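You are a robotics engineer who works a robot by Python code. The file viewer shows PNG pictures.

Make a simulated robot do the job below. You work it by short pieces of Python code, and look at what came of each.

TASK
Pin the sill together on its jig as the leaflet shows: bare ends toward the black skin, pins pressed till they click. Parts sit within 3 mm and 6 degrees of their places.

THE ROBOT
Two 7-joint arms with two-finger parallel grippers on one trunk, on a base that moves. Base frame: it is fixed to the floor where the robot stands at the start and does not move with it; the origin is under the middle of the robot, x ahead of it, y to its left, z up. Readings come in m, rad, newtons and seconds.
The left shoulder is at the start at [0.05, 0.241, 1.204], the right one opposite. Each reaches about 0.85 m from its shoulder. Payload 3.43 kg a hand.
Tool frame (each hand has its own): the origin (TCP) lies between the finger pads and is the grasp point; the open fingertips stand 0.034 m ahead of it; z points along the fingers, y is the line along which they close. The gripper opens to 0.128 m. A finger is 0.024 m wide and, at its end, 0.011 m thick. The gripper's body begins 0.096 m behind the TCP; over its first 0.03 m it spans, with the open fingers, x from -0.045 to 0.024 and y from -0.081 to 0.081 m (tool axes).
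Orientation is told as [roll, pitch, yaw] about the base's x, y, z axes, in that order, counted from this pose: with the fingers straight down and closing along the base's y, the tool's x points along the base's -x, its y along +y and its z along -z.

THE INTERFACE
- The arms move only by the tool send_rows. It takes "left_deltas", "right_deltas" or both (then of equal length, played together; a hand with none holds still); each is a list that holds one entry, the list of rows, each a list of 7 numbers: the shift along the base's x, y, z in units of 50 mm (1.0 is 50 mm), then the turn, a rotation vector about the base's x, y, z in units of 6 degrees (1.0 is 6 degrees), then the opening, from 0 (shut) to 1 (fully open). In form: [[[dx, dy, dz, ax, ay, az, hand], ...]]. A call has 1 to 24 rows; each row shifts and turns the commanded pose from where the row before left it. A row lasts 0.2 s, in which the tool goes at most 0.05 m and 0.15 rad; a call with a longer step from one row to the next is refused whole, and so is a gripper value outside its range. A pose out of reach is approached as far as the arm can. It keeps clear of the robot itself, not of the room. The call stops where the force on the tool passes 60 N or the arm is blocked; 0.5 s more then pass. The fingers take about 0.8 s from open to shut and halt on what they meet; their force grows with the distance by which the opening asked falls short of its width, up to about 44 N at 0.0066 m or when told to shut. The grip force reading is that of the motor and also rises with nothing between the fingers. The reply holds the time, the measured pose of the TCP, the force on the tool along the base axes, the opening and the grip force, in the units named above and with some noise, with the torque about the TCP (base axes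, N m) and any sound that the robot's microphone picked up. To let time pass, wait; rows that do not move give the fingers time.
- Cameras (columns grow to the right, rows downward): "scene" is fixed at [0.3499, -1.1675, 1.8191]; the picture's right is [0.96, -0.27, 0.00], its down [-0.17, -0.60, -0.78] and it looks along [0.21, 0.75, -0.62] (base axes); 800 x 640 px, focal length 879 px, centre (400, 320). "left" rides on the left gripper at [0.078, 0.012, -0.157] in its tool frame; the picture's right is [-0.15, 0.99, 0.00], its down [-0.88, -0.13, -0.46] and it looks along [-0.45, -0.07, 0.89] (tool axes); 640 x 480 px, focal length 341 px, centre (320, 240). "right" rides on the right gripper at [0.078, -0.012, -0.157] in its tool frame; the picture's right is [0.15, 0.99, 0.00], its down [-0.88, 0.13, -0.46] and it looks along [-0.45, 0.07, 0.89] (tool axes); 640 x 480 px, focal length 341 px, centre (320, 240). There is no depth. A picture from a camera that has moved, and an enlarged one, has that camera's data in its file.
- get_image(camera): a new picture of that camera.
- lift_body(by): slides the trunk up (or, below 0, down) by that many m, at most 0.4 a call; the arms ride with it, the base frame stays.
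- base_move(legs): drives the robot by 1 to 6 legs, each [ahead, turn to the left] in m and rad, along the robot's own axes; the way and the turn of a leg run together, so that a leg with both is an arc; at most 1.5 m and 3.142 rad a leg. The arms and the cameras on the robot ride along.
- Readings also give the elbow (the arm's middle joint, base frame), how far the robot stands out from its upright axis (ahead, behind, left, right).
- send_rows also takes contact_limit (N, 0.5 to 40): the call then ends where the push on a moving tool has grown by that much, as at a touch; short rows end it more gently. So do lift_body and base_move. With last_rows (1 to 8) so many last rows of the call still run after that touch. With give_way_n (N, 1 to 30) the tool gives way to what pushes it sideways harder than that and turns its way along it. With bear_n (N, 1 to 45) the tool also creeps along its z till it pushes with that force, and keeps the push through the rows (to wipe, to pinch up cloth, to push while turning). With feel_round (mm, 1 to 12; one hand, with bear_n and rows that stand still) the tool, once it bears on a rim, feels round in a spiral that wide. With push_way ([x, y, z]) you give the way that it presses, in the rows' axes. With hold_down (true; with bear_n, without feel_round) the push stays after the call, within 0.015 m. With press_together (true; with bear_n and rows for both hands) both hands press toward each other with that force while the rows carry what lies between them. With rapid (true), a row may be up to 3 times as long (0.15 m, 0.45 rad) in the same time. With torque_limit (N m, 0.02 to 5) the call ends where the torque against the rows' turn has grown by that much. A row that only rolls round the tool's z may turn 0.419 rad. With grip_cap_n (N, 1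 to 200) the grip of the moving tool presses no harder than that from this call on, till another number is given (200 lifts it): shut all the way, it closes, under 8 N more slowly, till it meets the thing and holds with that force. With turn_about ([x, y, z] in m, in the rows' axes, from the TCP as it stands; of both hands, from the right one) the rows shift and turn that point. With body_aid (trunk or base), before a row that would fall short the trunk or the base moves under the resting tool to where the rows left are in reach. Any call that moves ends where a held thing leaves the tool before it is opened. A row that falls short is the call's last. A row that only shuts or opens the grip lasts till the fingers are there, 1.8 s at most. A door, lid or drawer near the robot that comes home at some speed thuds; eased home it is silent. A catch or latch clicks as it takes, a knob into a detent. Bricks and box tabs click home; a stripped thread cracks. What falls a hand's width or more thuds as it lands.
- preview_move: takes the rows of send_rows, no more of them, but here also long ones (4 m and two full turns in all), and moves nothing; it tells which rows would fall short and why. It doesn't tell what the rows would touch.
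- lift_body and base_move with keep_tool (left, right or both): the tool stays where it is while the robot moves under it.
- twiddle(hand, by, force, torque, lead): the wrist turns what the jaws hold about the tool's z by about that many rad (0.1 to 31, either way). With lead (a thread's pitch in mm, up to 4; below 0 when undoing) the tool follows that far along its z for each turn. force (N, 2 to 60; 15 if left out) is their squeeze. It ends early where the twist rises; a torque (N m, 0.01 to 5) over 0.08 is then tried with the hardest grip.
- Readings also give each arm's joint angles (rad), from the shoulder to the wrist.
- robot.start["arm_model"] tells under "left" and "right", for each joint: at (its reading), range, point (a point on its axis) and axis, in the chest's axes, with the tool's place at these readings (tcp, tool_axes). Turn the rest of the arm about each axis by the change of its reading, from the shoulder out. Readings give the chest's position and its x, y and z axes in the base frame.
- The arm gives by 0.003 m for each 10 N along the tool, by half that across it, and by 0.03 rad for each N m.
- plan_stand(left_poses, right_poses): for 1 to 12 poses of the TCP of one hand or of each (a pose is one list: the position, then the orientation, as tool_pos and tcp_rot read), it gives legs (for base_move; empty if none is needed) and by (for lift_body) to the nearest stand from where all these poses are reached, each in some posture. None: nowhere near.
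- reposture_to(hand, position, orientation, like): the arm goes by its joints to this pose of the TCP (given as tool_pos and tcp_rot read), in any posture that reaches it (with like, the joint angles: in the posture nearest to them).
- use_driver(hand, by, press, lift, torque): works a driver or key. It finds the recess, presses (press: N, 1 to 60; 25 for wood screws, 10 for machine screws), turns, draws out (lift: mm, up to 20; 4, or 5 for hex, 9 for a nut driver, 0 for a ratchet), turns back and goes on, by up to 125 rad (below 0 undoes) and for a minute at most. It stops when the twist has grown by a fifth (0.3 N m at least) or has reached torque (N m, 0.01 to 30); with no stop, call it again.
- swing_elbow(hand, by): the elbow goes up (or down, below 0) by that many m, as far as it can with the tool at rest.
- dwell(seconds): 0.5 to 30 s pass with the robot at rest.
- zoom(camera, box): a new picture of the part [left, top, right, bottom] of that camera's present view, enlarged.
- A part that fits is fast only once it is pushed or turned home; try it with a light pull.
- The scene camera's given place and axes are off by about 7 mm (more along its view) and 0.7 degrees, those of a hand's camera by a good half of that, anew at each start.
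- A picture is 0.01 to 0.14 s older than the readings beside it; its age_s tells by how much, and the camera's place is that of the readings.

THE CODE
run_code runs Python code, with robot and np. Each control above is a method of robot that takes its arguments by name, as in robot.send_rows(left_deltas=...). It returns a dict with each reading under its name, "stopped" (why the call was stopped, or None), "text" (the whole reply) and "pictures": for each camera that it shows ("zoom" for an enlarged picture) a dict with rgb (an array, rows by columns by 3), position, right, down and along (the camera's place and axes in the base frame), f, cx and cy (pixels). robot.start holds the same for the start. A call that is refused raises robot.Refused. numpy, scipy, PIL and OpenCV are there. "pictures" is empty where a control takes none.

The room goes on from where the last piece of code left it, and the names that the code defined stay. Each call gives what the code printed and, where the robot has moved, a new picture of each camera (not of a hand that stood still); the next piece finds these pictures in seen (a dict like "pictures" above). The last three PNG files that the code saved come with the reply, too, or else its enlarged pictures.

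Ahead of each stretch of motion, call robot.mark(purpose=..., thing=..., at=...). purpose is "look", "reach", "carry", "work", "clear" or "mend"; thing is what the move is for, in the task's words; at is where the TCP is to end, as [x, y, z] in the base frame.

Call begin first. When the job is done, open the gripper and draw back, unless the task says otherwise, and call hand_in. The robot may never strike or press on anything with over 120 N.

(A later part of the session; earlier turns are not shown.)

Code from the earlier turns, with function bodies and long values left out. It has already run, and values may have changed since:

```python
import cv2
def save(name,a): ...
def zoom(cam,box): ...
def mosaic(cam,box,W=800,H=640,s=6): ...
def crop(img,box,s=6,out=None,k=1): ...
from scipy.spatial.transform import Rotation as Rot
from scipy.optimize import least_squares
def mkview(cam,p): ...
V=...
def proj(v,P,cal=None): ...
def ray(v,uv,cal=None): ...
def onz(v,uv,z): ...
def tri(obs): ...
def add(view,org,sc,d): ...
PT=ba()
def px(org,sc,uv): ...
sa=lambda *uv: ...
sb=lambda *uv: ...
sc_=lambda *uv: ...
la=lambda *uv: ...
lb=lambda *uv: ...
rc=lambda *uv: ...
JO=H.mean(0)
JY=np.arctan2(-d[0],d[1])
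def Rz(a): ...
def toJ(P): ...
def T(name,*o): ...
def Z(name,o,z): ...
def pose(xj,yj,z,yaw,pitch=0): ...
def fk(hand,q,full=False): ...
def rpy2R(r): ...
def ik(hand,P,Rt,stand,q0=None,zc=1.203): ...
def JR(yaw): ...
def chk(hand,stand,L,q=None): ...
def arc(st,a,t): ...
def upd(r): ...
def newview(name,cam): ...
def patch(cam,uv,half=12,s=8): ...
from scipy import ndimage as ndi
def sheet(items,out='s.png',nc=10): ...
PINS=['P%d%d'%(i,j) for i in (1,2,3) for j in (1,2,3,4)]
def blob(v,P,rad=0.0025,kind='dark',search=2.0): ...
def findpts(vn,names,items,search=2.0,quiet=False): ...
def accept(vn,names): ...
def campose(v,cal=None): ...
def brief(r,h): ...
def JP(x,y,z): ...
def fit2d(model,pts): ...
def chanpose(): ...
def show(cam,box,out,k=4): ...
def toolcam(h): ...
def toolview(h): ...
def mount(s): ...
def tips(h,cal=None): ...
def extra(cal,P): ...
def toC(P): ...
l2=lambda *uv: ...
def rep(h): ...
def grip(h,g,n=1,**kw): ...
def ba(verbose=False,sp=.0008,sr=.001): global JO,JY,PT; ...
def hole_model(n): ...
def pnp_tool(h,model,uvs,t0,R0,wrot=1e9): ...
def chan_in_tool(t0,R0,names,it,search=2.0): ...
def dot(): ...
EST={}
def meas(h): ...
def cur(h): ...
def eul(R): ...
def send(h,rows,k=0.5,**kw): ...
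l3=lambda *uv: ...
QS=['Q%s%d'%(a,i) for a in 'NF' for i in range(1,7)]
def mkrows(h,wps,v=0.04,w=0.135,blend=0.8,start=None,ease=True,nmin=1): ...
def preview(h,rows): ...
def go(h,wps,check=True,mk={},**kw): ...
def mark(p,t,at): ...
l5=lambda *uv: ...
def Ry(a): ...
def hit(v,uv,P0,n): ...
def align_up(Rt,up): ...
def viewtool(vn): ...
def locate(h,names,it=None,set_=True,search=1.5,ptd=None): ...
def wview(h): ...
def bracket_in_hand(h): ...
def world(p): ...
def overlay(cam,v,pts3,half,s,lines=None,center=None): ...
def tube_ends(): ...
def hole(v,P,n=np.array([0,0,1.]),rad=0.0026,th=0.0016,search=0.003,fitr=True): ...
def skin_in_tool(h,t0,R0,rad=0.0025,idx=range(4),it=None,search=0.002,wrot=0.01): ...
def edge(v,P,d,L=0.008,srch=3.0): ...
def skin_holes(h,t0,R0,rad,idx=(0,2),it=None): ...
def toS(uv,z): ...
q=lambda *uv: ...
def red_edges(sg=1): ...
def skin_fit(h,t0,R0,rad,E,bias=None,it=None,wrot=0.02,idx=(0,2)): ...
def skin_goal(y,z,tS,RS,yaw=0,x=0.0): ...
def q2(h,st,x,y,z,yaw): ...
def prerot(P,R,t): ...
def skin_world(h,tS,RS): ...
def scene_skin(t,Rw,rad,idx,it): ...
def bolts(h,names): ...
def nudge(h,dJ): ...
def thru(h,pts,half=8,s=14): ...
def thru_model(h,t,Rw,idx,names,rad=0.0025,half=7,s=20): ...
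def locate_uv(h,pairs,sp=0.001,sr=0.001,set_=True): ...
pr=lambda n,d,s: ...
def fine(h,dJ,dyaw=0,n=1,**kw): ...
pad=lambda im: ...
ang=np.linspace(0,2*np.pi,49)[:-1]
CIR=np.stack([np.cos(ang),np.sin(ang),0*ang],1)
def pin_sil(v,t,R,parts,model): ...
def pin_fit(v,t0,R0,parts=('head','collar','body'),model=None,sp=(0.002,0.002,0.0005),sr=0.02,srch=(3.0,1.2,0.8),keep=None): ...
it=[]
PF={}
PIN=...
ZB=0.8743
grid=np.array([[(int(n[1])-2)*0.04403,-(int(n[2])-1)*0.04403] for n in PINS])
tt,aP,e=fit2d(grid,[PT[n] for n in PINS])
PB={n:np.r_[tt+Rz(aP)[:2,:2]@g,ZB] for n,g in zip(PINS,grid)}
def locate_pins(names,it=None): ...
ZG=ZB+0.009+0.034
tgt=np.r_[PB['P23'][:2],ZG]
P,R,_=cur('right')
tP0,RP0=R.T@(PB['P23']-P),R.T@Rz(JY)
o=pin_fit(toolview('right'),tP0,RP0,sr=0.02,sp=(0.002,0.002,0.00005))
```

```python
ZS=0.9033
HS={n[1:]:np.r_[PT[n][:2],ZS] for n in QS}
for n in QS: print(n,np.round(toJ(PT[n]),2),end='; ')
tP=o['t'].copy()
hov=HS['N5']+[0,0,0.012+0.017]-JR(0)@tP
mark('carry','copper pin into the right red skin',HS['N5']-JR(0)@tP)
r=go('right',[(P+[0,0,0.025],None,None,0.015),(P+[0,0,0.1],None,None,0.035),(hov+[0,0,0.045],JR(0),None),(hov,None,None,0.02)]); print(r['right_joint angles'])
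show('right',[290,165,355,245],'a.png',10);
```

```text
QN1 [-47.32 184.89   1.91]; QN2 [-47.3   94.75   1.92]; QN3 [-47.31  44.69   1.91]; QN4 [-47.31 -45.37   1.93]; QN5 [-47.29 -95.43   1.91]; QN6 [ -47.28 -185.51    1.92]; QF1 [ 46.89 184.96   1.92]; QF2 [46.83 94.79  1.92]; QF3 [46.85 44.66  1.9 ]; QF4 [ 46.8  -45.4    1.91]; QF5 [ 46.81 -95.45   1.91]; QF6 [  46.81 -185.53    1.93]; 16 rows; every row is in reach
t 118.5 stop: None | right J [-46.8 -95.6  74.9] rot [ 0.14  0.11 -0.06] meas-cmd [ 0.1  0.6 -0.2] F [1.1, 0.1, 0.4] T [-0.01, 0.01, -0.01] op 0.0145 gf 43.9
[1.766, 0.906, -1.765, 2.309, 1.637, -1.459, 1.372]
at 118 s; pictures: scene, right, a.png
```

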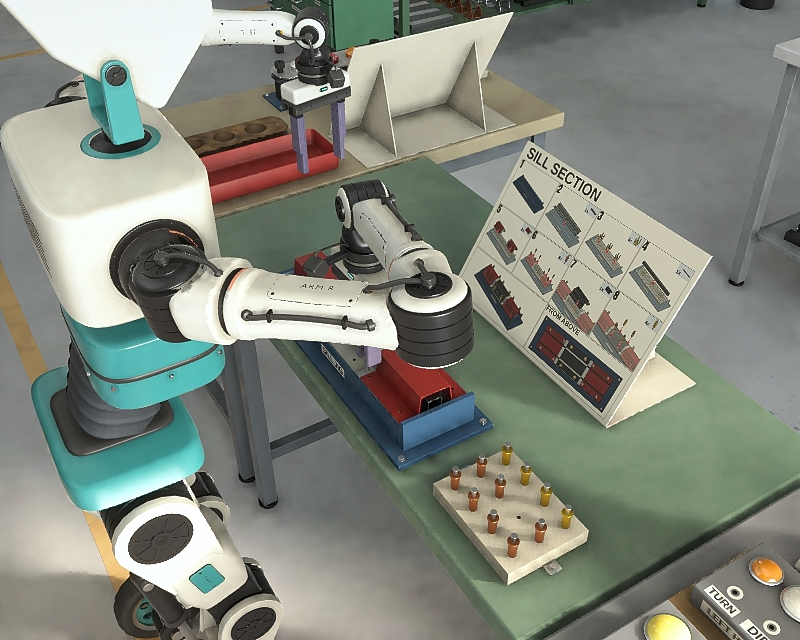

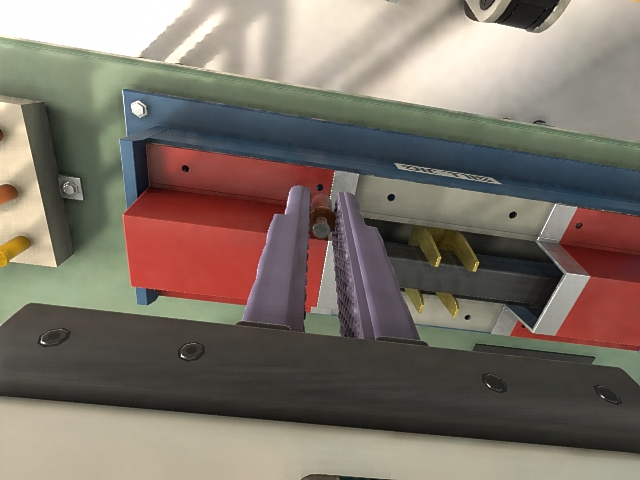

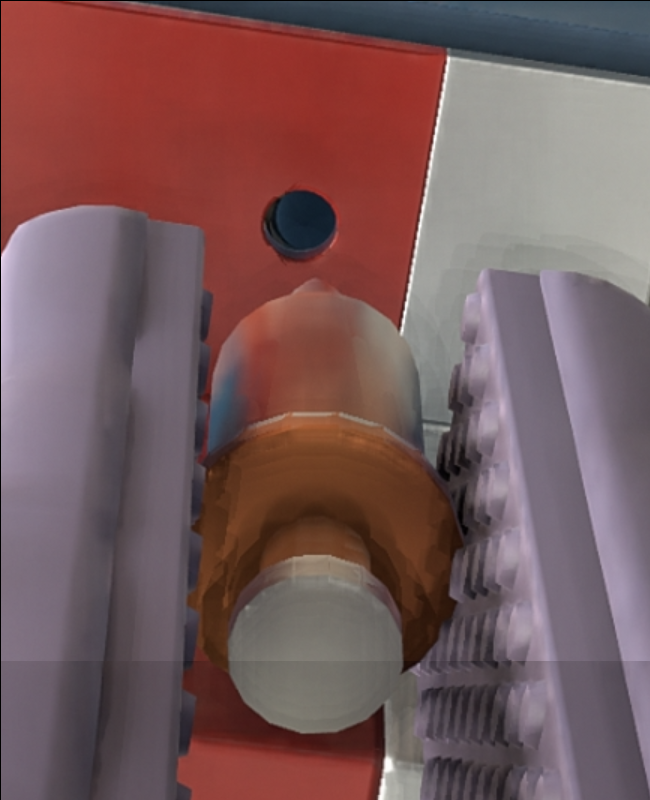

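```python
def held_pin(t0,R0,sr=0.03):
    keep=lambda e: not(e[2]=='collar' and (abs(e[0][1])>0.0055 or e[0][0]>0)) and not(e[2]=='body' and abs(e[0][1])>0.0056)
    o=pin_fit(toolview('right'),t0,R0,sr=sr,sp=(0.002,0.002,0.00005),keep=keep,srch=(2.5,1.2,0.8)); tl=np.degrees(np.arcsin(o['R'][:2,2]))
    print('pin in tool',np.round(o['t']*1000,2),'tilt(top toward x,y)',np.round(tl,2),'rms',round(o['rms'],2),o['bias']); return o
def locate_holes(h,pts,it=None,tol=0.25):
    v=wview(h); pairs=[];nm=[]
    for n,(p,rad) in pts.items():
        b=hole(v,p,rad=rad,search=0.002,fitr=False)
        if b is None: continue
        if it is not None: it.append((n+' %.2f'%b['cost'],b['img']))
        if b['cost']<tol: pairs.append((p,b['uv'],0.3)); nm.append(n)
    print(nm); locate_uv(h,pairs); return dict(zip(nm,pairs))
RP0=np.diag([-1.,1,-1])
o=held_pin(tP,RP0); it=[('pin',cv2.resize(o['img'],(128,128),interpolation=cv2.INTER_AREA))]
pp=locate_holes('right',{'N6':(HS['N6'],.0025),'N5':(HS['N5'],.0025),'N2':(HS['N2'],.0025),'QN4':(PT['QN4'],.003),'QN3':(PT['QN3'],.003),'QF3':(PT['QF3'],.003)},it)
P,R,_=cur('right'); Hh_=onz(wview('right'),pp['N5'][1],ZS); tip=P+R@(o['t']-0.017*o['R'][:,2]); print('hole',toJ(Hh_),'tip',toJ(tip),'base',toJ(P+R@o['t']))
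tv=toolview('right'); print('tip pred',(proj(tv,o['t']-0.017*o['R'][:,2])-[290,165])*10, (proj(tv,o['t']-0.017*o['R'][:,2]+[0.001,0,0])-[290,165])*10)
sheet(it); save('a.png',o['img'])
```

```text
pin in tool [ 0.43  0.31 42.48] tilt(top toward x,y) [ 0.01 -0.75] rms 0.16 {'head': 0.1, 'collar': -0.21, 'body': 0.05}
['N6', 'N5', 'N2', 'QN4', 'QN3', 'QF3']
locate J [-46.46 -95.18  74.24] [0.14 0.1  0.02] shift [ 0.39  0.38 -0.62] [ 0.5  0.3  0.5  1.6  0.6 -1.4 -1.2 -0.9 -0.1 -0.4 -0.4  0.9  0.3  0.5 -0.6 -0.1 -0.2  1.3]
hole [-47.5992 -95.5795   3.4861] tip [-46.9915 -94.5114  14.7653] base [-46.965  -94.7731  31.7633]
tip pred [316.1218 291.1617] [318.4627 276.7008]
at 118 s; pictures: s.png, a.png
```

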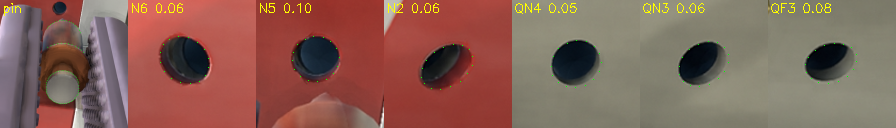

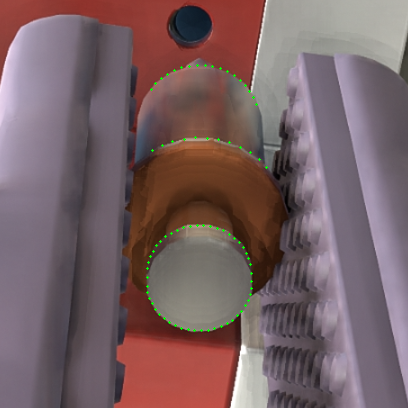

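```python
tipT=o['t']-0.017*o['R'][:,2]; baseT=o['t']; aim=(Hh_+HS['N5'])/2; Rt=JR(0)
g1=aim+[0,0,0.005]-Rt@tipT; g2=aim+[0,0,-0.020]-Rt@tipT
mark('work','copper pin into the right red skin',g2+[0,0,0.003])
rows=mkrows('right',[(g1,Rt,None),(g2,None,None)],v=0.005,ease=False)
r=send('right',rows,contact_limit=8)
P,R,_=cur('right'); print('base above flange',(P+R@baseT)[2]-ZS)
o2=held_pin(o['t'],RP0); show('right',[290,165,355,245],'a.png',8);
```

```text
t 120.5 stop: stopped in row 7 (right hand): the force on the tool changed by as much as was asked; the commanded pose now lies on the row's line, as far along as the tool got | right J [-46.9 -96.3  51.7] rot [ 0.09  0.21 -0.04] meas-cmd [ 0.1 -0.2  8.8] F [0.3, 0.2, -1.4] T [-0.02, 0.01, 0.02] op 0.0145 gf 44.5
   >> stopped in row 7 (right hand): the force on the tool changed by as much as was asked; the commanded pose now lies on the row's line, as far along as the tool got
base above flange 0.0057687269391734075
pin in tool [-0.14  0.37 42.47] tilt(top toward x,y) [ 1.23 -0.81] rms 0.15 {'head': 0.09, 'collar': -0.03, 'body': 0.0}
at 120 s; pictures: scene, right, a.png
```

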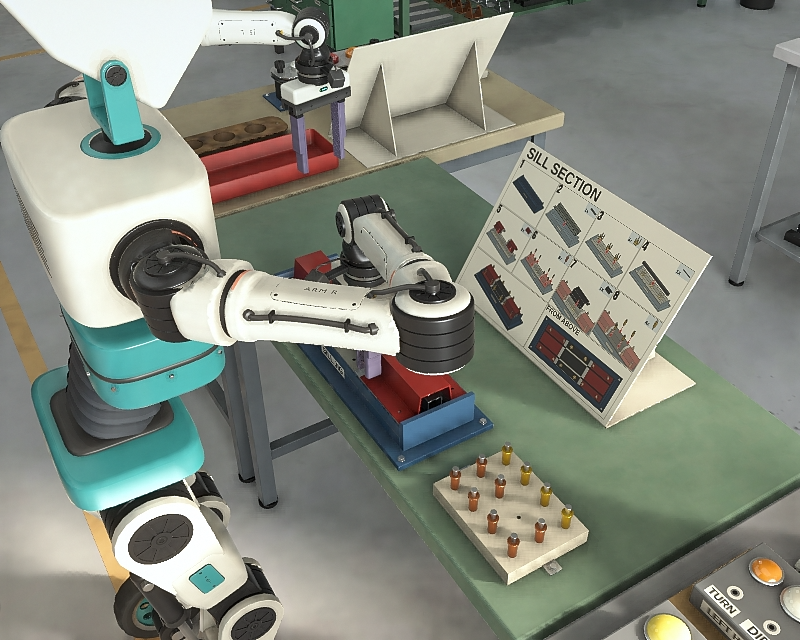

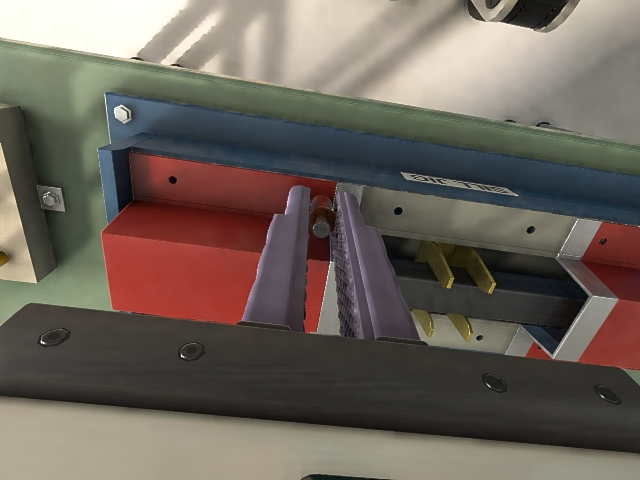

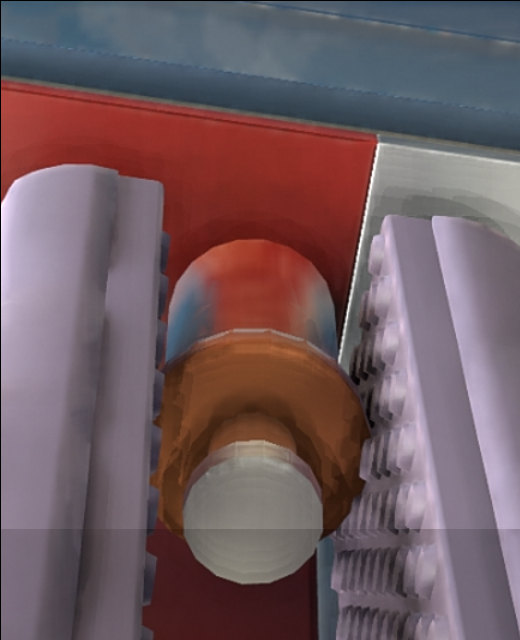

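```python
r=fine('right',[0.2,0,-13],n=5,contact_limit=28)
print([l for l in r['text'].split('\n') if 'sound' in l or 'click' in l], [k for k in r.keys() if k not in robot.start])
P,R,_=cur('right'); print('base above flange',(P+R@baseT)[2]-ZS)
o2=held_pin(o['t'],RP0); show('right',[290,165,355,245],'a.png',8);
```

```text
t 121.7 stop: None | right J [-46.8 -96.   46.7] rot [ 0.23 -0.17  0.08] meas-cmd [-0.1  0.2  7.9] F [-0.4, 0.1, 20.1] T [-0.06, 0.07, -0.03] op 0.0145 gf 43.7
   >> heard: snap
[] ["right joints allow a turn about the tool's z of", 'heard']
base above flange 0.0007061996836794648
pin in tool [ 0.03  0.34 42.47] tilt(top toward x,y) [ 0.83 -0.76] rms 0.14 {'head': 0.09, 'collar': -0.1, 'body': 0.0}
at 122 s; pictures: scene, right, a.png
```

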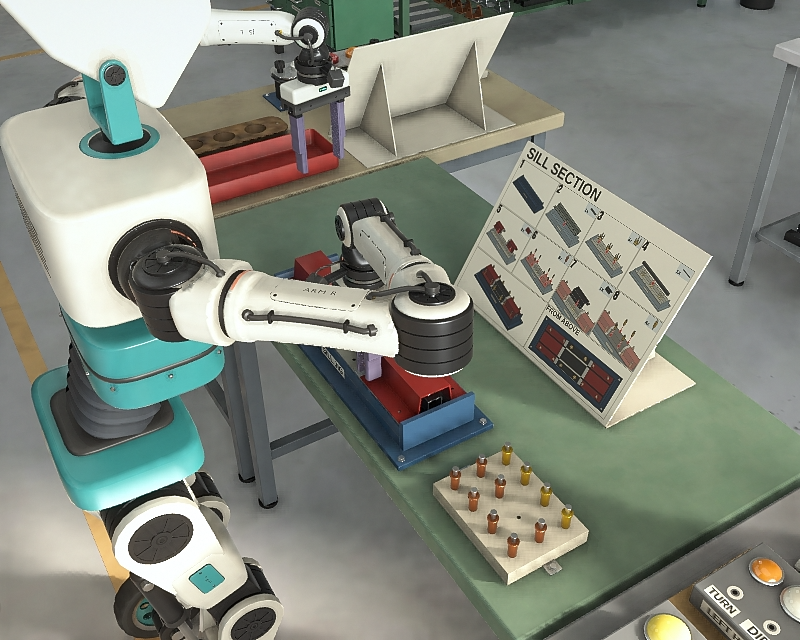

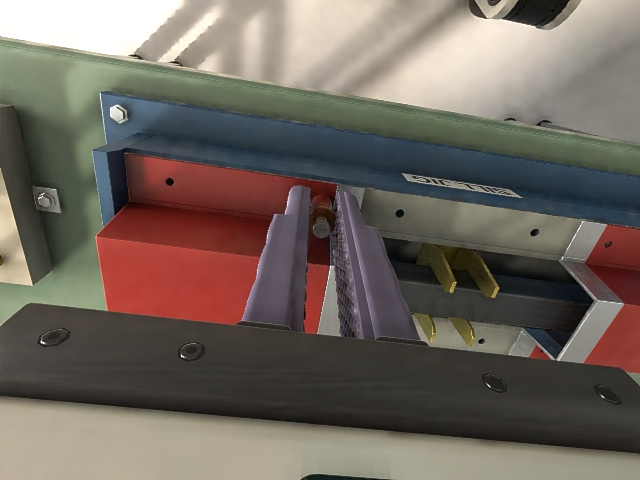

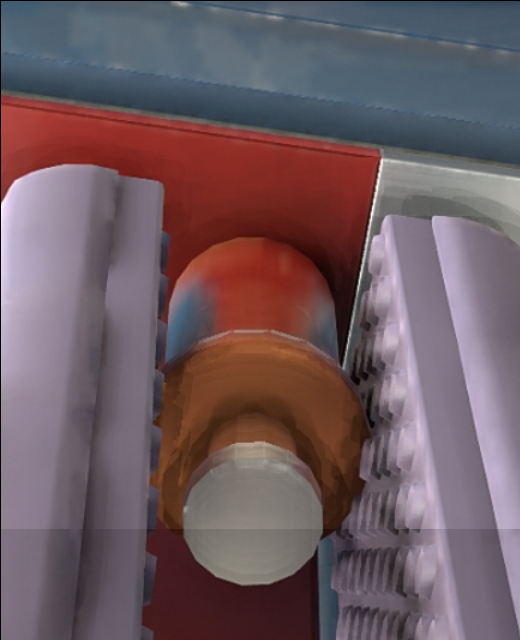

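```python
locate_holes('right',{'N6':(HS['N6'],.0025),'N2':(HS['N2'],.0025),'QN4':(PT['QN4'],.003),'QN3':(PT['QN3'],.003),'QF3':(PT['QF3'],.003)})
P,R,_=cur('right'); print('base',toJ(P+R@o2['t']),'flange',(ZS-JO[2])*1000)
r=upd(robot.send_rows(right_deltas=[[[0,0,0.095,0,0,0,0.0],[0,0,0.095,0,0,0,0.0]]])); print(r['right_ft_force'],toJ(meas('right')[0]),r.get('heard')); dot()
```

```text
['N6', 'N2', 'QN4', 'QN3', 'QF3']
locate J [-47.23 -95.5   46.24] [ 0.22 -0.18  0.12] shift [-0.46  0.53 -0.43] [ 0.2  0.6 -0.1 -1.   0.1 -0.6  0.1  0.  -0.3  1.  -0.6  0.4 -0.4 -0.1 -0.3  0.7]
base [-47.1305 -94.9997   3.7783] flange 3.486110758255001
[0.2, 2.0, -5.7] [-46.121  -96.4593  46.5344] None
at 122 s; pictures: scene, s.png
```

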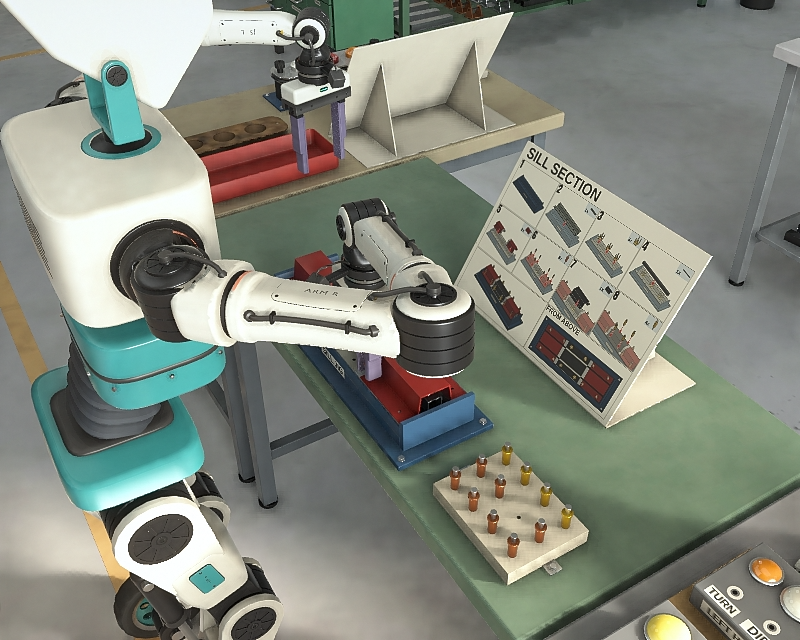

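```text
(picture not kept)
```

```python
LEFT=[p for p in PINS if p!='P23']; DONE=['N5']; HP={}
def release_pin(thing):
    P,R,_=cur('right'); mark('clear',thing,P+[0,0,0.05])
    r=send('right',[[0,0,0,0,0,0,0.026/0.128]])
def reach_pin(n,thing):
    P,R,_=cur('right'); tgt=np.r_[PB[n][:2],ZG]
    mark('reach',thing,tgt)
    r=go('right',[(np.r_[P[:2],1.0],None,None,0.03),(np.r_[tgt[:2],0.995],JR(0),0.032),(tgt+[0,0,0.04],None,None,0.03),(tgt,None,None,0.018)],check=False)
    assert not r['stopped']
    locate_pins([p for p in LEFT if not(p!=n and p[1]>=n[1] and abs(int(p[2])-int(n[2]))==1 and p[1]!='1')])
    P,R,_=cur('right'); o=pin_fit(toolview('right'),R.T@(PB[n]-P),R.T@Rz(JY),sr=0.002,sp=(0.002,0.002,0.00005)); print('pin before grip',np.round(o['t']*1000,2),round(o['rms'],2))
    assert o['rms']<0.3 and np.abs(o['t'][:2]).max()<0.0025
    return o
def grip_pin(n,o):
    r=send('right',[[0,0,0,0,0,0,0.0]]); assert 0.0125<r['right_opening']<0.0165
    LEFT.remove(n); t=o['t'].copy(); t[1]=0.0003; HP['t']=t; HP['o']=held_pin(t,RP0)
def carry_pin(hn,thing):
    P,R,_=cur('right'); tP=HP['o']['t']; hov=HS[hn]+[0,0,0.029]-JR(0)@tP
    mark('carry',thing,HS[hn]-JR(0)@tP)
    r=go('right',[(P+[0,0,0.025],None,None,0.015),(np.r_[P[:2],1.022],None,None,0.035),(np.r_[hov[:2],1.024],JR(0),None),(hov,None,None,0.02)],check=hn in('F1','N1'))
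    assert not r['stopped']
RAD=lambda n:0.003 if n[1] in '34' else 0.0025
BLACK=False
def marks(hn):
    d={}
    for n in HS:
        if n in DONE: continue
        if n[1] in '34' and not BLACK: d['Q'+n]=(PT['Q'+n],0.003)
        else: d[n]=(HS[n],RAD(n))
    i=int(hn[1]); return {k:v for k,v in d.items() if abs(int(k[-1])-i)<=3 and (k[-2]==hn[0] or k[0]=='Q' or hn[0]=='F')}
def aim_pin(hn):
    o=held_pin(HP['o']['t'],RP0); HP['o']=o; it=[]
    pp=locate_holes('right',marks(hn),it,tol=0.17)
    P,R,_=cur('right'); b=hole(wview('right'),HS[hn],rad=RAD(hn),search=0.002,fitr=False); Hh_=onz(wview('right'),b['uv'],ZS); tipT=o['t']-0.017*o['R'][:,2]
    print('hole',np.round(toJ(Hh_),2),round(b['cost'],2),'nominal',np.round(toJ(HS[hn]),2),'tip',np.round(toJ(P+R@tipT),2))
    HP['aim']=(Hh_+HS[hn])/2; HP['tip']=tipT; HP['ok']=b['cost']<0.2 and np.linalg.norm(Hh_-HS[hn])<0.0012 and o['rms']<0.3
    a=show('right',[295,170,350,245],'a.png',5); 
    s=np.zeros((384,128*3,3),np.uint8)
    for i,(t_,im) in enumerate(it[:9]):
        im=im.copy(); cv2.putText(im,t_,(2,12),0,0.42,(255,255,0),1); s[128*(i//3):128*(i//3+1),128*(i%3):128*(i%3+1)]=im
    save('a.png',np.hstack([np.pad(a,((0,9),(0,0),(0,0))),s]))
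def insert_pin(hn,thing):
    assert HP['ok']; aim=HP['aim']; tipT=HP['tip']; Rt=JR(0)
    g1=aim+[0,0,0.005]-Rt@tipT; g2=aim+[0,0,-0.009]-Rt@tipT
    mark('work',thing,g2-[0,0,0.008])
    r=send('right',mkrows('right',[(g1,Rt,None),(g2,None,None)],v=0.005,ease=False),contact_limit=7)
    P,R,_=cur('right'); hgt=(P+R@HP['o']['t'])[2]-ZS; print('base above flange',round(hgt*1000,1))
    assert hgt<0.0105,'tip did not go in'
    r=fine('right',[0,0,-hgt*1000-7.5],n=5,contact_limit=30)
    P,R,_=cur('right'); hgt=(P+R@HP['o']['t'])[2]-ZS; print('base above flange',round(hgt*1000,1),'heard',r.get('heard'))
    assert r.get('heard') and hgt<0.002,'no click'
    DONE.append(hn); up_=max(0,r['right_ft_force'][2])*0.38/50
    r=upd(robot.send_rows(right_deltas=[[[0,0,float(up_),0,0,0,0.0]]])); EST.pop('right'); print('eased',r['right_ft_force'],r.get('heard'))
EST.pop('right',None)
release_pin('copper pin'); o=reach_pin('P22','copper pin'); grip_pin('P22',o); carry_pin('F6','copper pin into the right red skin'); aim_pin('F6')
```

```text
t 123.6 stop: None | right J [-46.1 -96.5  46.6] rot [0.25 0.15 0.06] meas-cmd [-0.  -0.1  0.1] F [-0.7, -0.3, 0.0] T [0.01, -0.01, 0.0] op 0.0266 gf 0.1
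   >> left_mean force: [-0.04, -0.14, 0.01]
   >> right_mean force: [-0.18, -0.05, -0.13]
t 126.8 stop: None | right J [  -1.1 -373.    18.9] rot [-0.1  -0.11  0.01] meas-cmd [-1.8  0.7  2.9] F [-0.2, 0.4, 0.0] T [0.02, 0.0, 0.04] op 0.0315 gf 0.0
locate J [  -1.54 -372.62   19.83] [-0.1  -0.14 -0.08] shift [-0.49  0.4   0.92] [-1.2 -0.3  0.7  0.1  0.6 -0.1  0.8 -0.7  0.3  0.8 -0.4 -0.3 -0.1  0.9 -0.9 -0.1 -0.6  0.3  0.9  0.2 -0.6 -1.5]
pin before grip [-1.37 -0.71 45.34] 0.15
t 127.8 stop: None | right J [  -1.7 -372.6   20.1] rot [-0.09 -0.11  0.01] meas-cmd [-0.4 -0.   0.5] F [0.4, -0.9, 0.2] T [0.03, -0.04, 0.04] op 0.0143 gf 43.8
   >> left_mean force: [0.32, 0.1, 0.2]
   >> right_mean force: [-0.2, -0.28, 0.27]
pin in tool [-1.37 -0.45 45.34] tilt(top toward x,y) [0.19 1.09] rms 0.12 {'head': 0.05, 'collar': -0.28, 'body': 0.06}
t 131.0 stop: None | right J [  45.2 -185.6   77.4] rot [-0.06 -0.16 -0.02] meas-cmd [-0.4 -1.  -0.9] F [-0.6, 0.2, -0.7] T [0.02, 0.02, 0.0] op 0.0143 gf 43.9
pin in tool [-1.32 -0.7  45.34] tilt(top toward x,y) [0.05 1.43] rms 0.12 {'head': 0.06, 'collar': -0.26, 'body': 0.01}
['QN4', 'N6', 'QF3', 'QF4', 'F5', 'F6']
locate J [  45.66 -185.15   76.75] [-0.05 -0.15 -0.06] shift [ 0.45  0.45 -0.61] [ 0.4 -0.5  0.4  0.4 -0.3  0.6 -0.2 -0.1 -0.7 -0.   0.2 -0.3  0.3  0.6 -0.6  0.1  0.1 -0.6]
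hole [  46.89 -185.56    3.49] 0.08 nominal [  46.81 -185.53    3.49] tip [  47.15 -186.33   14.42]
at 131 s; pictures: scene, right, a.png
```

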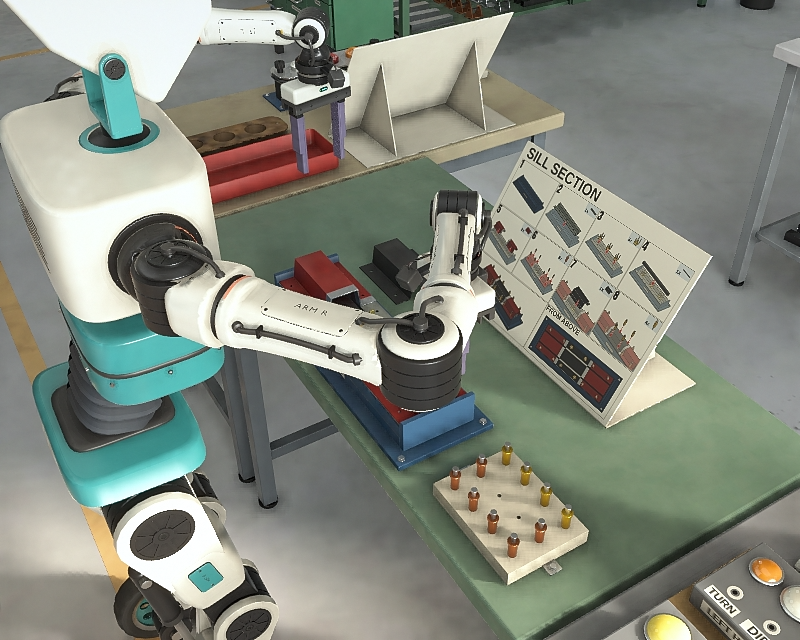

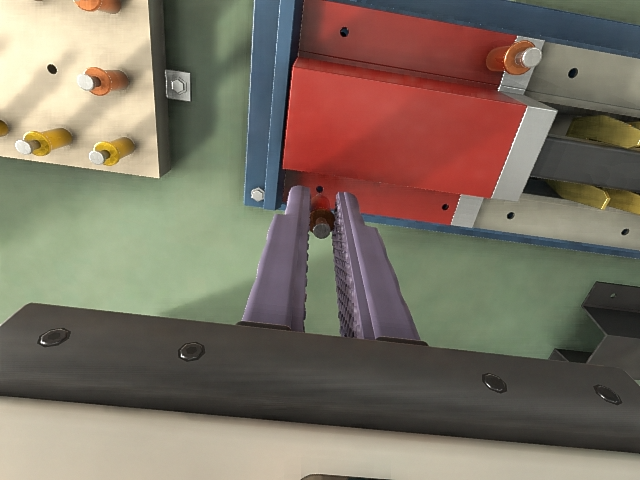

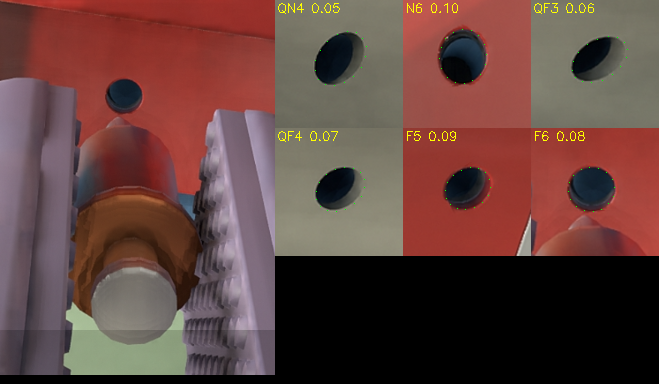

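```python
insert_pin('F6','copper pin into the right red skin')
release_pin('copper pin'); o=reach_pin('P21','copper pin'); grip_pin('P21',o); carry_pin('N6','copper pin into the right red skin'); aim_pin('N6')
```

```text
t 132.3 stop: None | right J [  45.5 -185.    57.3] rot [ 0.03  0.08 -0.15] meas-cmd [ 0.  -1.1  0.9] F [-0.1, 0.1, 3.2] T [-0.02, 0.05, -0.01] op 0.0144 gf 44.6
base above flange 8.5
t 133.6 stop: None | right J [  46.4 -185.3   49.6] rot [ 0.12 -0.26 -0.26] meas-cmd [ 0.9 -0.3  8.3] F [0.8, -1.9, 17.6] T [-0.05, 0.01, 0.02] op 0.0144 gf 43.9
   >> heard: snap
base above flange 0.8 heard snap
eased [2.0, 0.2, 2.9] None
t 135.4 stop: None | right J [  45.9 -185.3   49.9] rot [ 0.22 -0.1  -0.18] meas-cmd [-0.2 -0.   0. ] F [-0.5, 0.4, 0.2] T [-0.01, -0.01, 0.01] op 0.0262 gf 0.0
   >> left_mean force: [0.18, 0.26, -0.17]
   >> right_mean force: [0.47, -0.09, -0.04]
t 138.2 stop: None | right J [  -0.2 -328.8   16.1] rot [-0.39  0.47 -0.02] meas-cmd [-0.1  1.1 -2.8] F [-0.4, -0.5, -0.6] T [-0.02, -0.02, 0.01] op 0.0321 gf 0.1
locate J [  -0.7  -328.46   14.73] [-0.36  0.45 -0.04] shift [-0.53  0.33 -1.36] [-0.8 -0.8  0.9 -0.2 -0.1  0.5  0.1  0.8 -0.  -0.3 -0.6  0.2 -1.4  0.5 -0.2 -0.3]
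pin before grip [-1.18 -0.61 40.23] 0.19
t 139.0 stop: None | right J [  -0.8 -328.7   15.4] rot [-0.34  0.48 -0.02] meas-cmd [-0.2 -0.5  1.4] F [-0.5, 0.6, 0.9] T [0.01, -0.03, -0.01] op 0.0144 gf 43.8
   >> left_mean force: [-0.21, 0.24, 0.4]
   >> right_mean force: [-0.14, 0.09, 0.41]
pin in tool [-0.61 -0.27 40.23] tilt(top toward x,y) [1.   0.42] rms 0.06 {'head': 0.03, 'collar': -0.1, 'body': 0.04}
t 141.8 stop: None | right J [ -48.  -185.5   72.6] rot [ 0.04 -0.22 -0.08] meas-cmd [-0.2 -0.5 -0.2] F [-0.3, 0.6, -0.6] T [-0.01, -0.01, -0.01] op 0.0144 gf 44.1
pin in tool [-0.47 -0.38 40.22] tilt(top toward x,y) [0.71 0.59] rms 0.1 {'head': 0.06, 'collar': -0.06, 'body': -0.01}
['QN3', 'QN4', 'N6']
locate J [ -48.28 -184.43   72.39] [ 0.04 -0.22 -0.07] shift [-0.31  1.07 -0.2 ] [ 0.2  0.1 -0.4 -0.3  0.4  0.2 -0.6  0.9 -0.2  0.1  0.   0.1]
hole [ -47.31 -185.6     3.49] 0.09 nominal [ -47.28 -185.51    3.49] tip [ -47.38 -184.94   15.17]
at 142 s; pictures: scene, right, a.png
```

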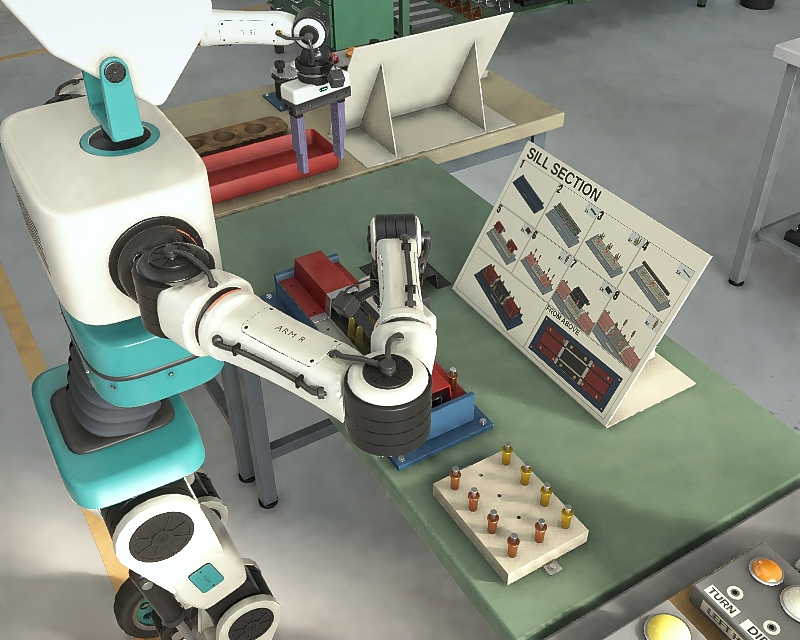

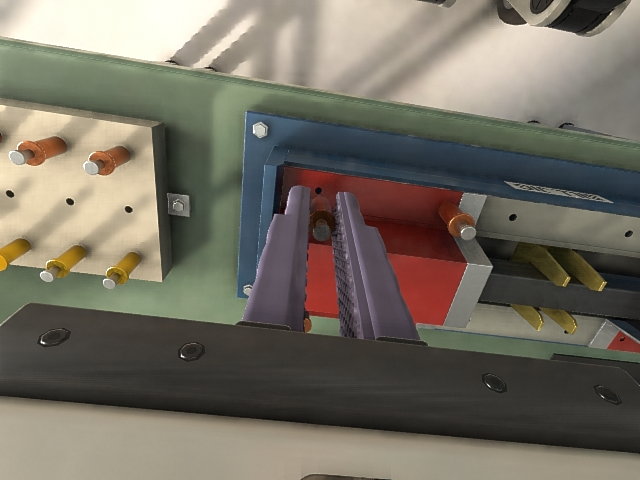

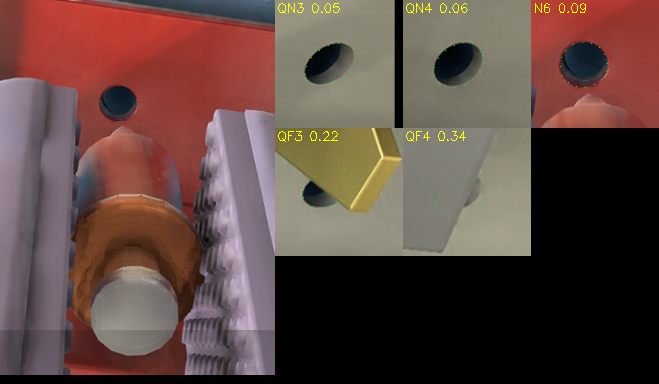

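```python
def release_pin(thing,op=0.024):
    P,R,_=cur('right'); mark('clear',thing,P+[0,0,0.05])
    r=send('right',[[0,0,0,0,0,0,op/0.128]])
insert_pin('N6','copper pin into the right red skin')
release_pin('copper pin',0.023); o=reach_pin('P24','copper pin'); grip_pin('P24',o); carry_pin('F5','copper pin into the right red skin'); aim_pin('F5')
```

```text
t 143.2 stop: None | right J [ -47.9 -185.    52.6] rot [ 0.1  -0.27 -0.07] meas-cmd [ 0.1 -0.   1.8] F [-0.5, -0.9, 3.4] T [-0.01, 0.02, 0.01] op 0.0144 gf 44.0
base above flange 8.9
t 144.5 stop: None | right J [ -47.9 -185.9   46. ] rot [ 0.   -0.71  0.02] meas-cmd [ 0.  -0.9  9.8] F [-2.8, -0.3, 26.4] T [-0.07, 0.05, 0.03] op 0.0134 gf 44.1
   >> heard: snap
base above flange 2.3 heard snap
Traceback (most recent call last):
  File "code85", line 5, in <module>
    insert_pin('N6','copper pin into the right red skin')
    ~~~~~~~~~~^^^^^^^^^^^^^^^^^^^^^^^^^^^^^^^^^^^^^^^^^^^
  File "code83", line 52, in insert_pin
    assert r.get('heard') and hgt<0.002,'no click'
           ^^^^^^^^^^^^^^^^^^^^^^^^^^^^
AssertionError: no click
at 145 s; pictures: scene, right
```

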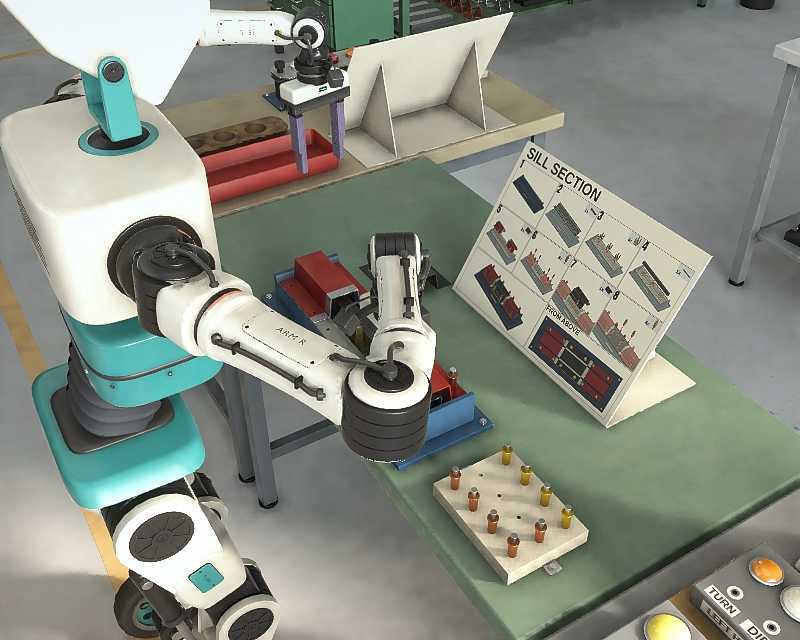

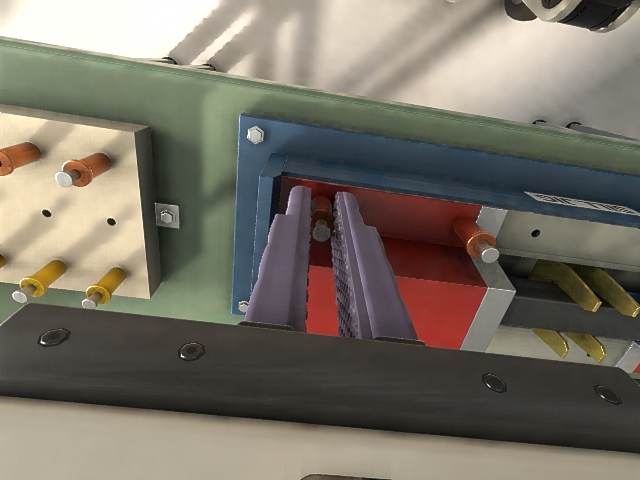

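```python
v=wview('right'); it=[]
o5=pin_fit(v,HS['N5'],Rz(JY),sr=0.02,sp=(0.002,0.002,0.00005)); it.append(('N5',cv2.resize(o5['img'],(256,256))))
b=hole(v,PT['QN4'],rad=0.003,fitr=False)
pairs=[(PT['QN4'],b['uv'],0.2),(HS['N5'],proj(v,o5['t']),0.5)]
for n in ['P11','P31','P32']:
    q_=pin_fit(v,PB[n],Rz(JY),parts=('head','collar'),sr=0.0005,sp=(0.002,0.002,0.00005)); pairs.append((PB[n]+[0,0,0.03],proj(v,q_['t']+[0,0,0.03]),0.25))
locate_uv('right',pairs,sp=0.002)
P,R,_=cur('right'); o=held_pin(HP['o']['t'],RP0); print(toJ(P+R@o['t']))
print('seated base in tool',R.T@(HS['N6']-P)*1000)
it.append(('held',cv2.resize(o['img'],(256,256)))); sheet(it)
show('right',[285,170,360,250],'a.png',8);
```

```text
locate J [ -47.9  -185.42   45.56] [ 0.01 -0.71  0.05] shift [-0.    0.5  -0.48] [ 0.5  0.5 -1.4 -2.3  0.2  0.4 -0.2  0.2  0.1 -0.2 -0.1  0.2 -0.2  0.1 -0.   0.6]
pin in tool [ 0.    0.03 40.21] tilt(top toward x,y) [-0.45 -0.25] rms 0.1 {'head': 0.06, 'collar': -0.04, 'body': 0.03}
[ -47.4081 -185.383     5.3468]
seated base in tool [-0.0977 -0.0981 42.0739]
at 145 s; pictures: s.png, a.png
```

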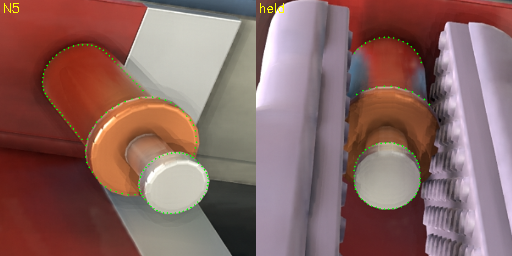

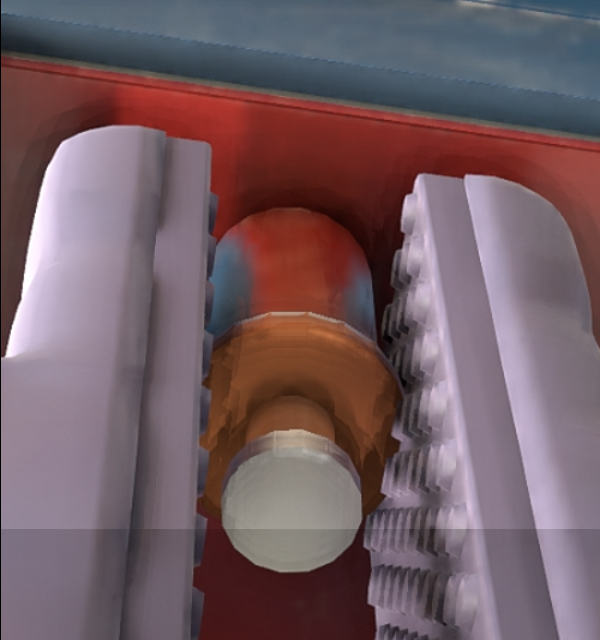

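```python
def near_ok(n): return [p for p in LEFT if p!=n and not(p[1]>=n[1] and abs(int(p[2])-int(n[2]))<=1 and p[1]!='1')]
def grip_pin(n,o):
    r=send('right',[[0,0,0,0,0,0,0.0]]); assert 0.0125<r['right_opening']<0.0165
    LEFT.remove(n); nm=near_ok(n)
    if nm: locate_pins2(nm)
    P,R,_=cur('right'); t=R.T@(PB[n]-P); print('pin by hand pose',np.round(t*1000,2)); t[1]=0.0; HP['o']=held_pin(t,RP0)
EMPTY=lambda:[p for p in PINS if p not in LEFT]
def locate_pins2(names,skip=None):
    v=wview('right'); pairs=[]; used=[]
    for n in names:
        u=proj(v,PB[n]+[0,0,0.03])
        if not(25<u[0]<615 and 25<u[1]<300): continue
        o=pin_fit(v,PB[n],Rz(JY),parts=('head','collar'),sr=0.0005,sp=(0.002,0.002,0.00005))
        if o['rms']<0.22 and np.linalg.norm(o['x'][:2])<0.003: pairs.append((PB[n]+[0,0,0.03],proj(v,o['t']+[0,0,0.03]),0.3)); used.append(n)
    print(used)
    if len(pairs)>=2: return locate_uv('right',pairs)
def reach_pin(n,thing):
    P,R,_=cur('right'); tgt=np.r_[PB[n][:2],ZG]
    mark('reach',thing,tgt)
    r=go('right',[(np.r_[P[:2],1.0],None,None,0.03),(np.r_[tgt[:2],0.995],JR(0),0.032),(tgt+[0,0,0.04],None,None,0.03),(tgt,None,None,0.018)],check=False)
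    assert not r['stopped']
    P,R,_=cur('right'); o=pin_fit(toolview('right'),R.T@(PB[n]-P),R.T@Rz(JY),sr=0.002,sp=(0.002,0.002,0.00005),srch=(4.0,2.0,1.0,0.8)); print('pin before grip',np.round(o['t']*1000,2),round(o['rms'],2))
    assert o['rms']<0.3 and np.abs(o['t'][:2]).max()<0.003
    return o
def ease(F):
    up_=max(0,F)*0.38/50; r=upd(robot.send_rows(right_deltas=[[[0,0,float(up_),0,0,0,0.0]]])); EST.pop('right'); print('eased',r['right_ft_force'],r.get('heard'))
def insert_pin(hn,thing):
    assert HP['ok']; aim=HP['aim']; tipT=HP['tip']; Rt=JR(0)
    g1=aim+[0,0,0.005]-Rt@tipT; g2=aim+[0,0,-0.009]-Rt@tipT
    mark('work',thing,g2-[0,0,0.008])
    r=send('right',mkrows('right',[(g1,Rt,None),(g2,None,None)],v=0.005,ease=False),contact_limit=8)
    P,R,_=cur('right'); hgt=(P+R@HP['o']['t'])[2]-ZS; print('base above flange',round(hgt*1000,1))
    assert hgt<0.011,'tip did not go in'
    r=fine('right',[0,0,-hgt*1000-7.5],n=5,contact_limit=30)
    P,R,_=cur('right'); hgt=(P+R@HP['o']['t'])[2]-ZS; print('base above flange',round(hgt*1000,1),'heard',r.get('heard'))
    assert r.get('heard') and hgt<0.0022,'no click'
    DONE.append(hn); ease(r['right_ft_force'][2])
DONE.append('N6'); ease(26.4)
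release_pin('copper pin',0.023); o=reach_pin('P24','copper pin'); grip_pin('P24',o); carry_pin('F5','copper pin into the right red skin'); aim_pin('F5')
```

```text
eased [-0.1, 2.4, 0.3] None
t 145.9 stop: None | right J [ -48.2 -186.4   45.4] rot [ 0.08  0.35 -0.01] meas-cmd [-1.7 -0.6 -0. ] F [0.1, -0.4, -0.3] T [0.01, 0.0, -0.01] op 0.0233 gf 0.1
   >> left_mean force: [-0.19, 0.0, -0.06]
   >> right_mean force: [0.17, 0.6, -0.33]
t 149.0 stop: None | right J [  -0.  -461.2   17.6] rot [ 0.1  -0.09  0.2 ] meas-cmd [0.4 0.5 0.3] F [0.6, 0.5, 0.8] T [0.01, -0.03, -0.02] op 0.0314 gf 0.0
pin before grip [ 0.7  -0.31 43.15] 0.2
t 149.8 stop: None | right J [   0.1 -461.    17.8] rot [ 0.09 -0.09  0.2 ] meas-cmd [0.2 0.3 0.3] F [0.5, -0.1, 0.2] T [-0.02, 0.01, -0.01] op 0.0144 gf 44.2
   >> left_mean force: [0.15, -0.25, -0.19]
   >> right_mean force: [0.07, 0.0, 0.15]
['P11', 'P12', 'P14']
locate J [   0.74 -461.11   17.84] [ 0.09 -0.09  0.17] shift [ 0.68 -0.07  0.05] [-0.3  0.3  0.2  0.4 -0.  -0.5  0.7  0.1  0.1  0.   0.  -0.5]
pin by hand pose [ 1.02 -0.4  43.35]
pin in tool [ 0.89 -0.15 43.34] tilt(top toward x,y) [0.33 0.32] rms 0.12 {'head': 0.07, 'collar': -0.03, 'body': 0.05}
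t 153.8 stop: None | right J [ 47.8 -95.2  75.8] rot [-0.06  0.09  0.11] meas-cmd [ 0.2  0.3 -0.1] F [-0.7, -0.2, -0.7] T [-0.01, 0.0, -0.02] op 0.0144 gf 44.0
pin in tool [ 0.97 -0.18 43.34] tilt(top toward x,y) [0.16 0.34] rms 0.14 {'head': 0.07, 'collar': -0.24, 'body': 0.01}
['QN3', 'QN4', 'F2', 'QF3', 'QF4', 'F5']
locate J [ 48.17 -94.9   75.36] [-0.05  0.08  0.15] shift [ 0.38  0.28 -0.4 ] [-0.5  0.2 -0.3  0.2  1.3 -0.5 -0.5  0.2  0.  -0.6  0.2  0.4  0.3  0.4 -0.4  0.2 -0.2  0.7]
hole [ 46.74 -95.5    3.49] 0.08 nominal [ 46.81 -95.45   3.49] tip [ 47.17 -95.24  15.03]
at 154 s; pictures: scene, right, a.png
```

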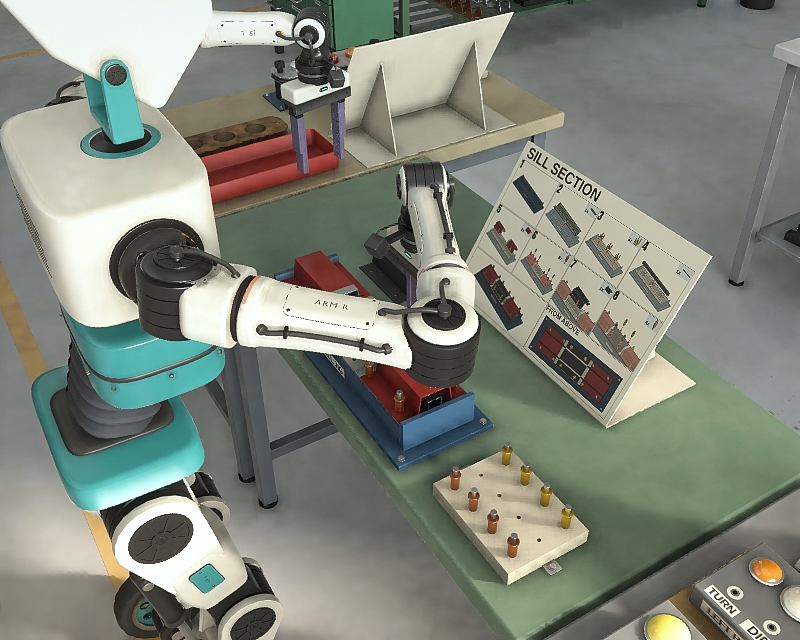

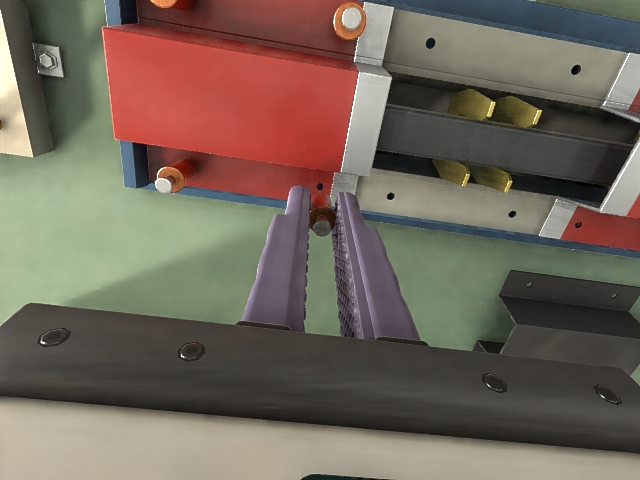

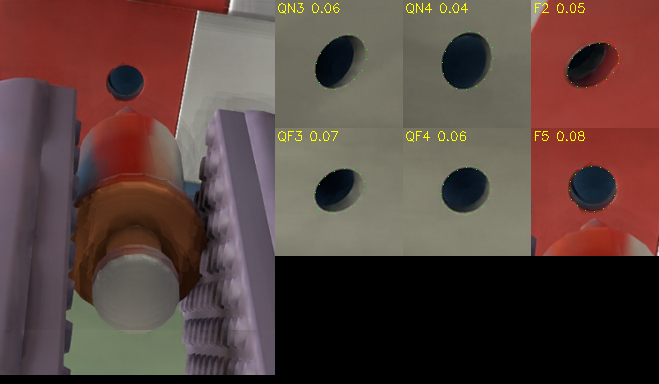

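```python
insert_pin('F5','copper pin into the right red skin')
release_pin('copper pin'); o=reach_pin('P14','copper pin'); grip_pin('P14',o); carry_pin('N2','copper pin into the left red skin'); aim_pin('N2')
```

```text
t 155.3 stop: None | right J [ 47.6 -95.2  55.7] rot [-0.06  0.14  0.1 ] meas-cmd [-0.3 -0.1  1.8] F [-1.5, -1.1, 3.3] T [0.01, 0.02, 0.05] op 0.0144 gf 43.8
base above flange 8.9
t 156.6 stop: None | right J [ 47.7 -95.7  47.9] rot [-0.12 -0.53 -0.41] meas-cmd [ 0.1 -0.5  8.5] F [0.6, -1.8, 19.6] T [-0.13, 0.04, 0.03] op 0.0135 gf 43.5
   >> heard: snap
base above flange 1.0 heard snap
eased [0.1, 0.7, 3.3] None
t 157.8 stop: None | right J [ 47.7 -95.5  47.1] rot [ 0.23  0.02 -0.38] meas-cmd [-0.5  0.8 -0.8] F [0.3, -0.5, -0.4] T [-0.03, -0.01, 0.03] op 0.0243 gf 0.0
   >> left_mean force: [0.05, -0.07, 0.15]
   >> right_mean force: [0.46, 0.2, 1.13]
t 161.8 stop: None | right J [ -44.6 -461.5   17. ] rot [-0.25  0.17  0.42] meas-cmd [-0.7 -0.2 -0.9] F [-0.1, -0.7, -1.1] T [-0.01, 0.02, 0.02] op 0.0321 gf 0.1
pin before grip [-0.75 -0.17 42.52] 0.19
t 162.6 stop: None | right J [ -44.8 -461.7   16.8] rot [-0.25  0.17  0.39] meas-cmd [-0.5 -0.3 -0.4] F [0.0, -0.2, -0.3] T [-0.03, -0.02, -0.01] op 0.0143 gf 44.4
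   >> left_mean force: [-0.1, 0.14, 0.31]
   >> right_mean force: [0.04, -0.27, 0.24]
['P11', 'P12', 'P13']
locate J [ -44.71 -461.05   17.07] [-0.25  0.17  0.4 ] shift [0.13 0.6  0.24] [-0.  -0.3  0.1  0.1  0.   0.2 -0.   0.6  0.2 -0.  -0.   0.1]
pin by hand pose [-0.59 -0.17 42.58]
pin in tool [-0.79  0.19 42.58] tilt(top toward x,y) [ 0.57 -0.28] rms 0.12 {'head': 0.07, 'collar': -0.19, 'body': 0.06}
t 167.4 stop: None | right J [-47.7  94.7  74.9] rot [ 0.05  0.02 -0.1 ] meas-cmd [ 0.8  0.3 -0.4] F [-0.7, 0.1, 0.2] T [-0.02, 0.04, 0.02] op 0.0143 gf 44.4
pin in tool [-0.66  0.01 42.57] tilt(top toward x,y) [ 0.26 -0.01] rms 0.15 {'head': 0.09, 'collar': -0.27, 'body': 0.01}
['N1', 'N2', 'QN3', 'QN4', 'QF3', 'QF4']
locate J [-48.16  95.42  73.9 ] [ 0.02  0.   -0.05] shift [-0.45  0.7  -0.95] [-0.3 -1.6  0.3 -0.1  0.2  0.3  0.7  0.3 -0.7  0.7 -0.3  0.4 -0.6  0.6 -0.9 -0.3 -0.4  0.9]
hole [-47.26  94.69   3.49] 0.11 nominal [-47.3   94.75   3.49] tip [-47.42  95.46  14.34]
at 167 s; pictures: scene, right, a.png
```

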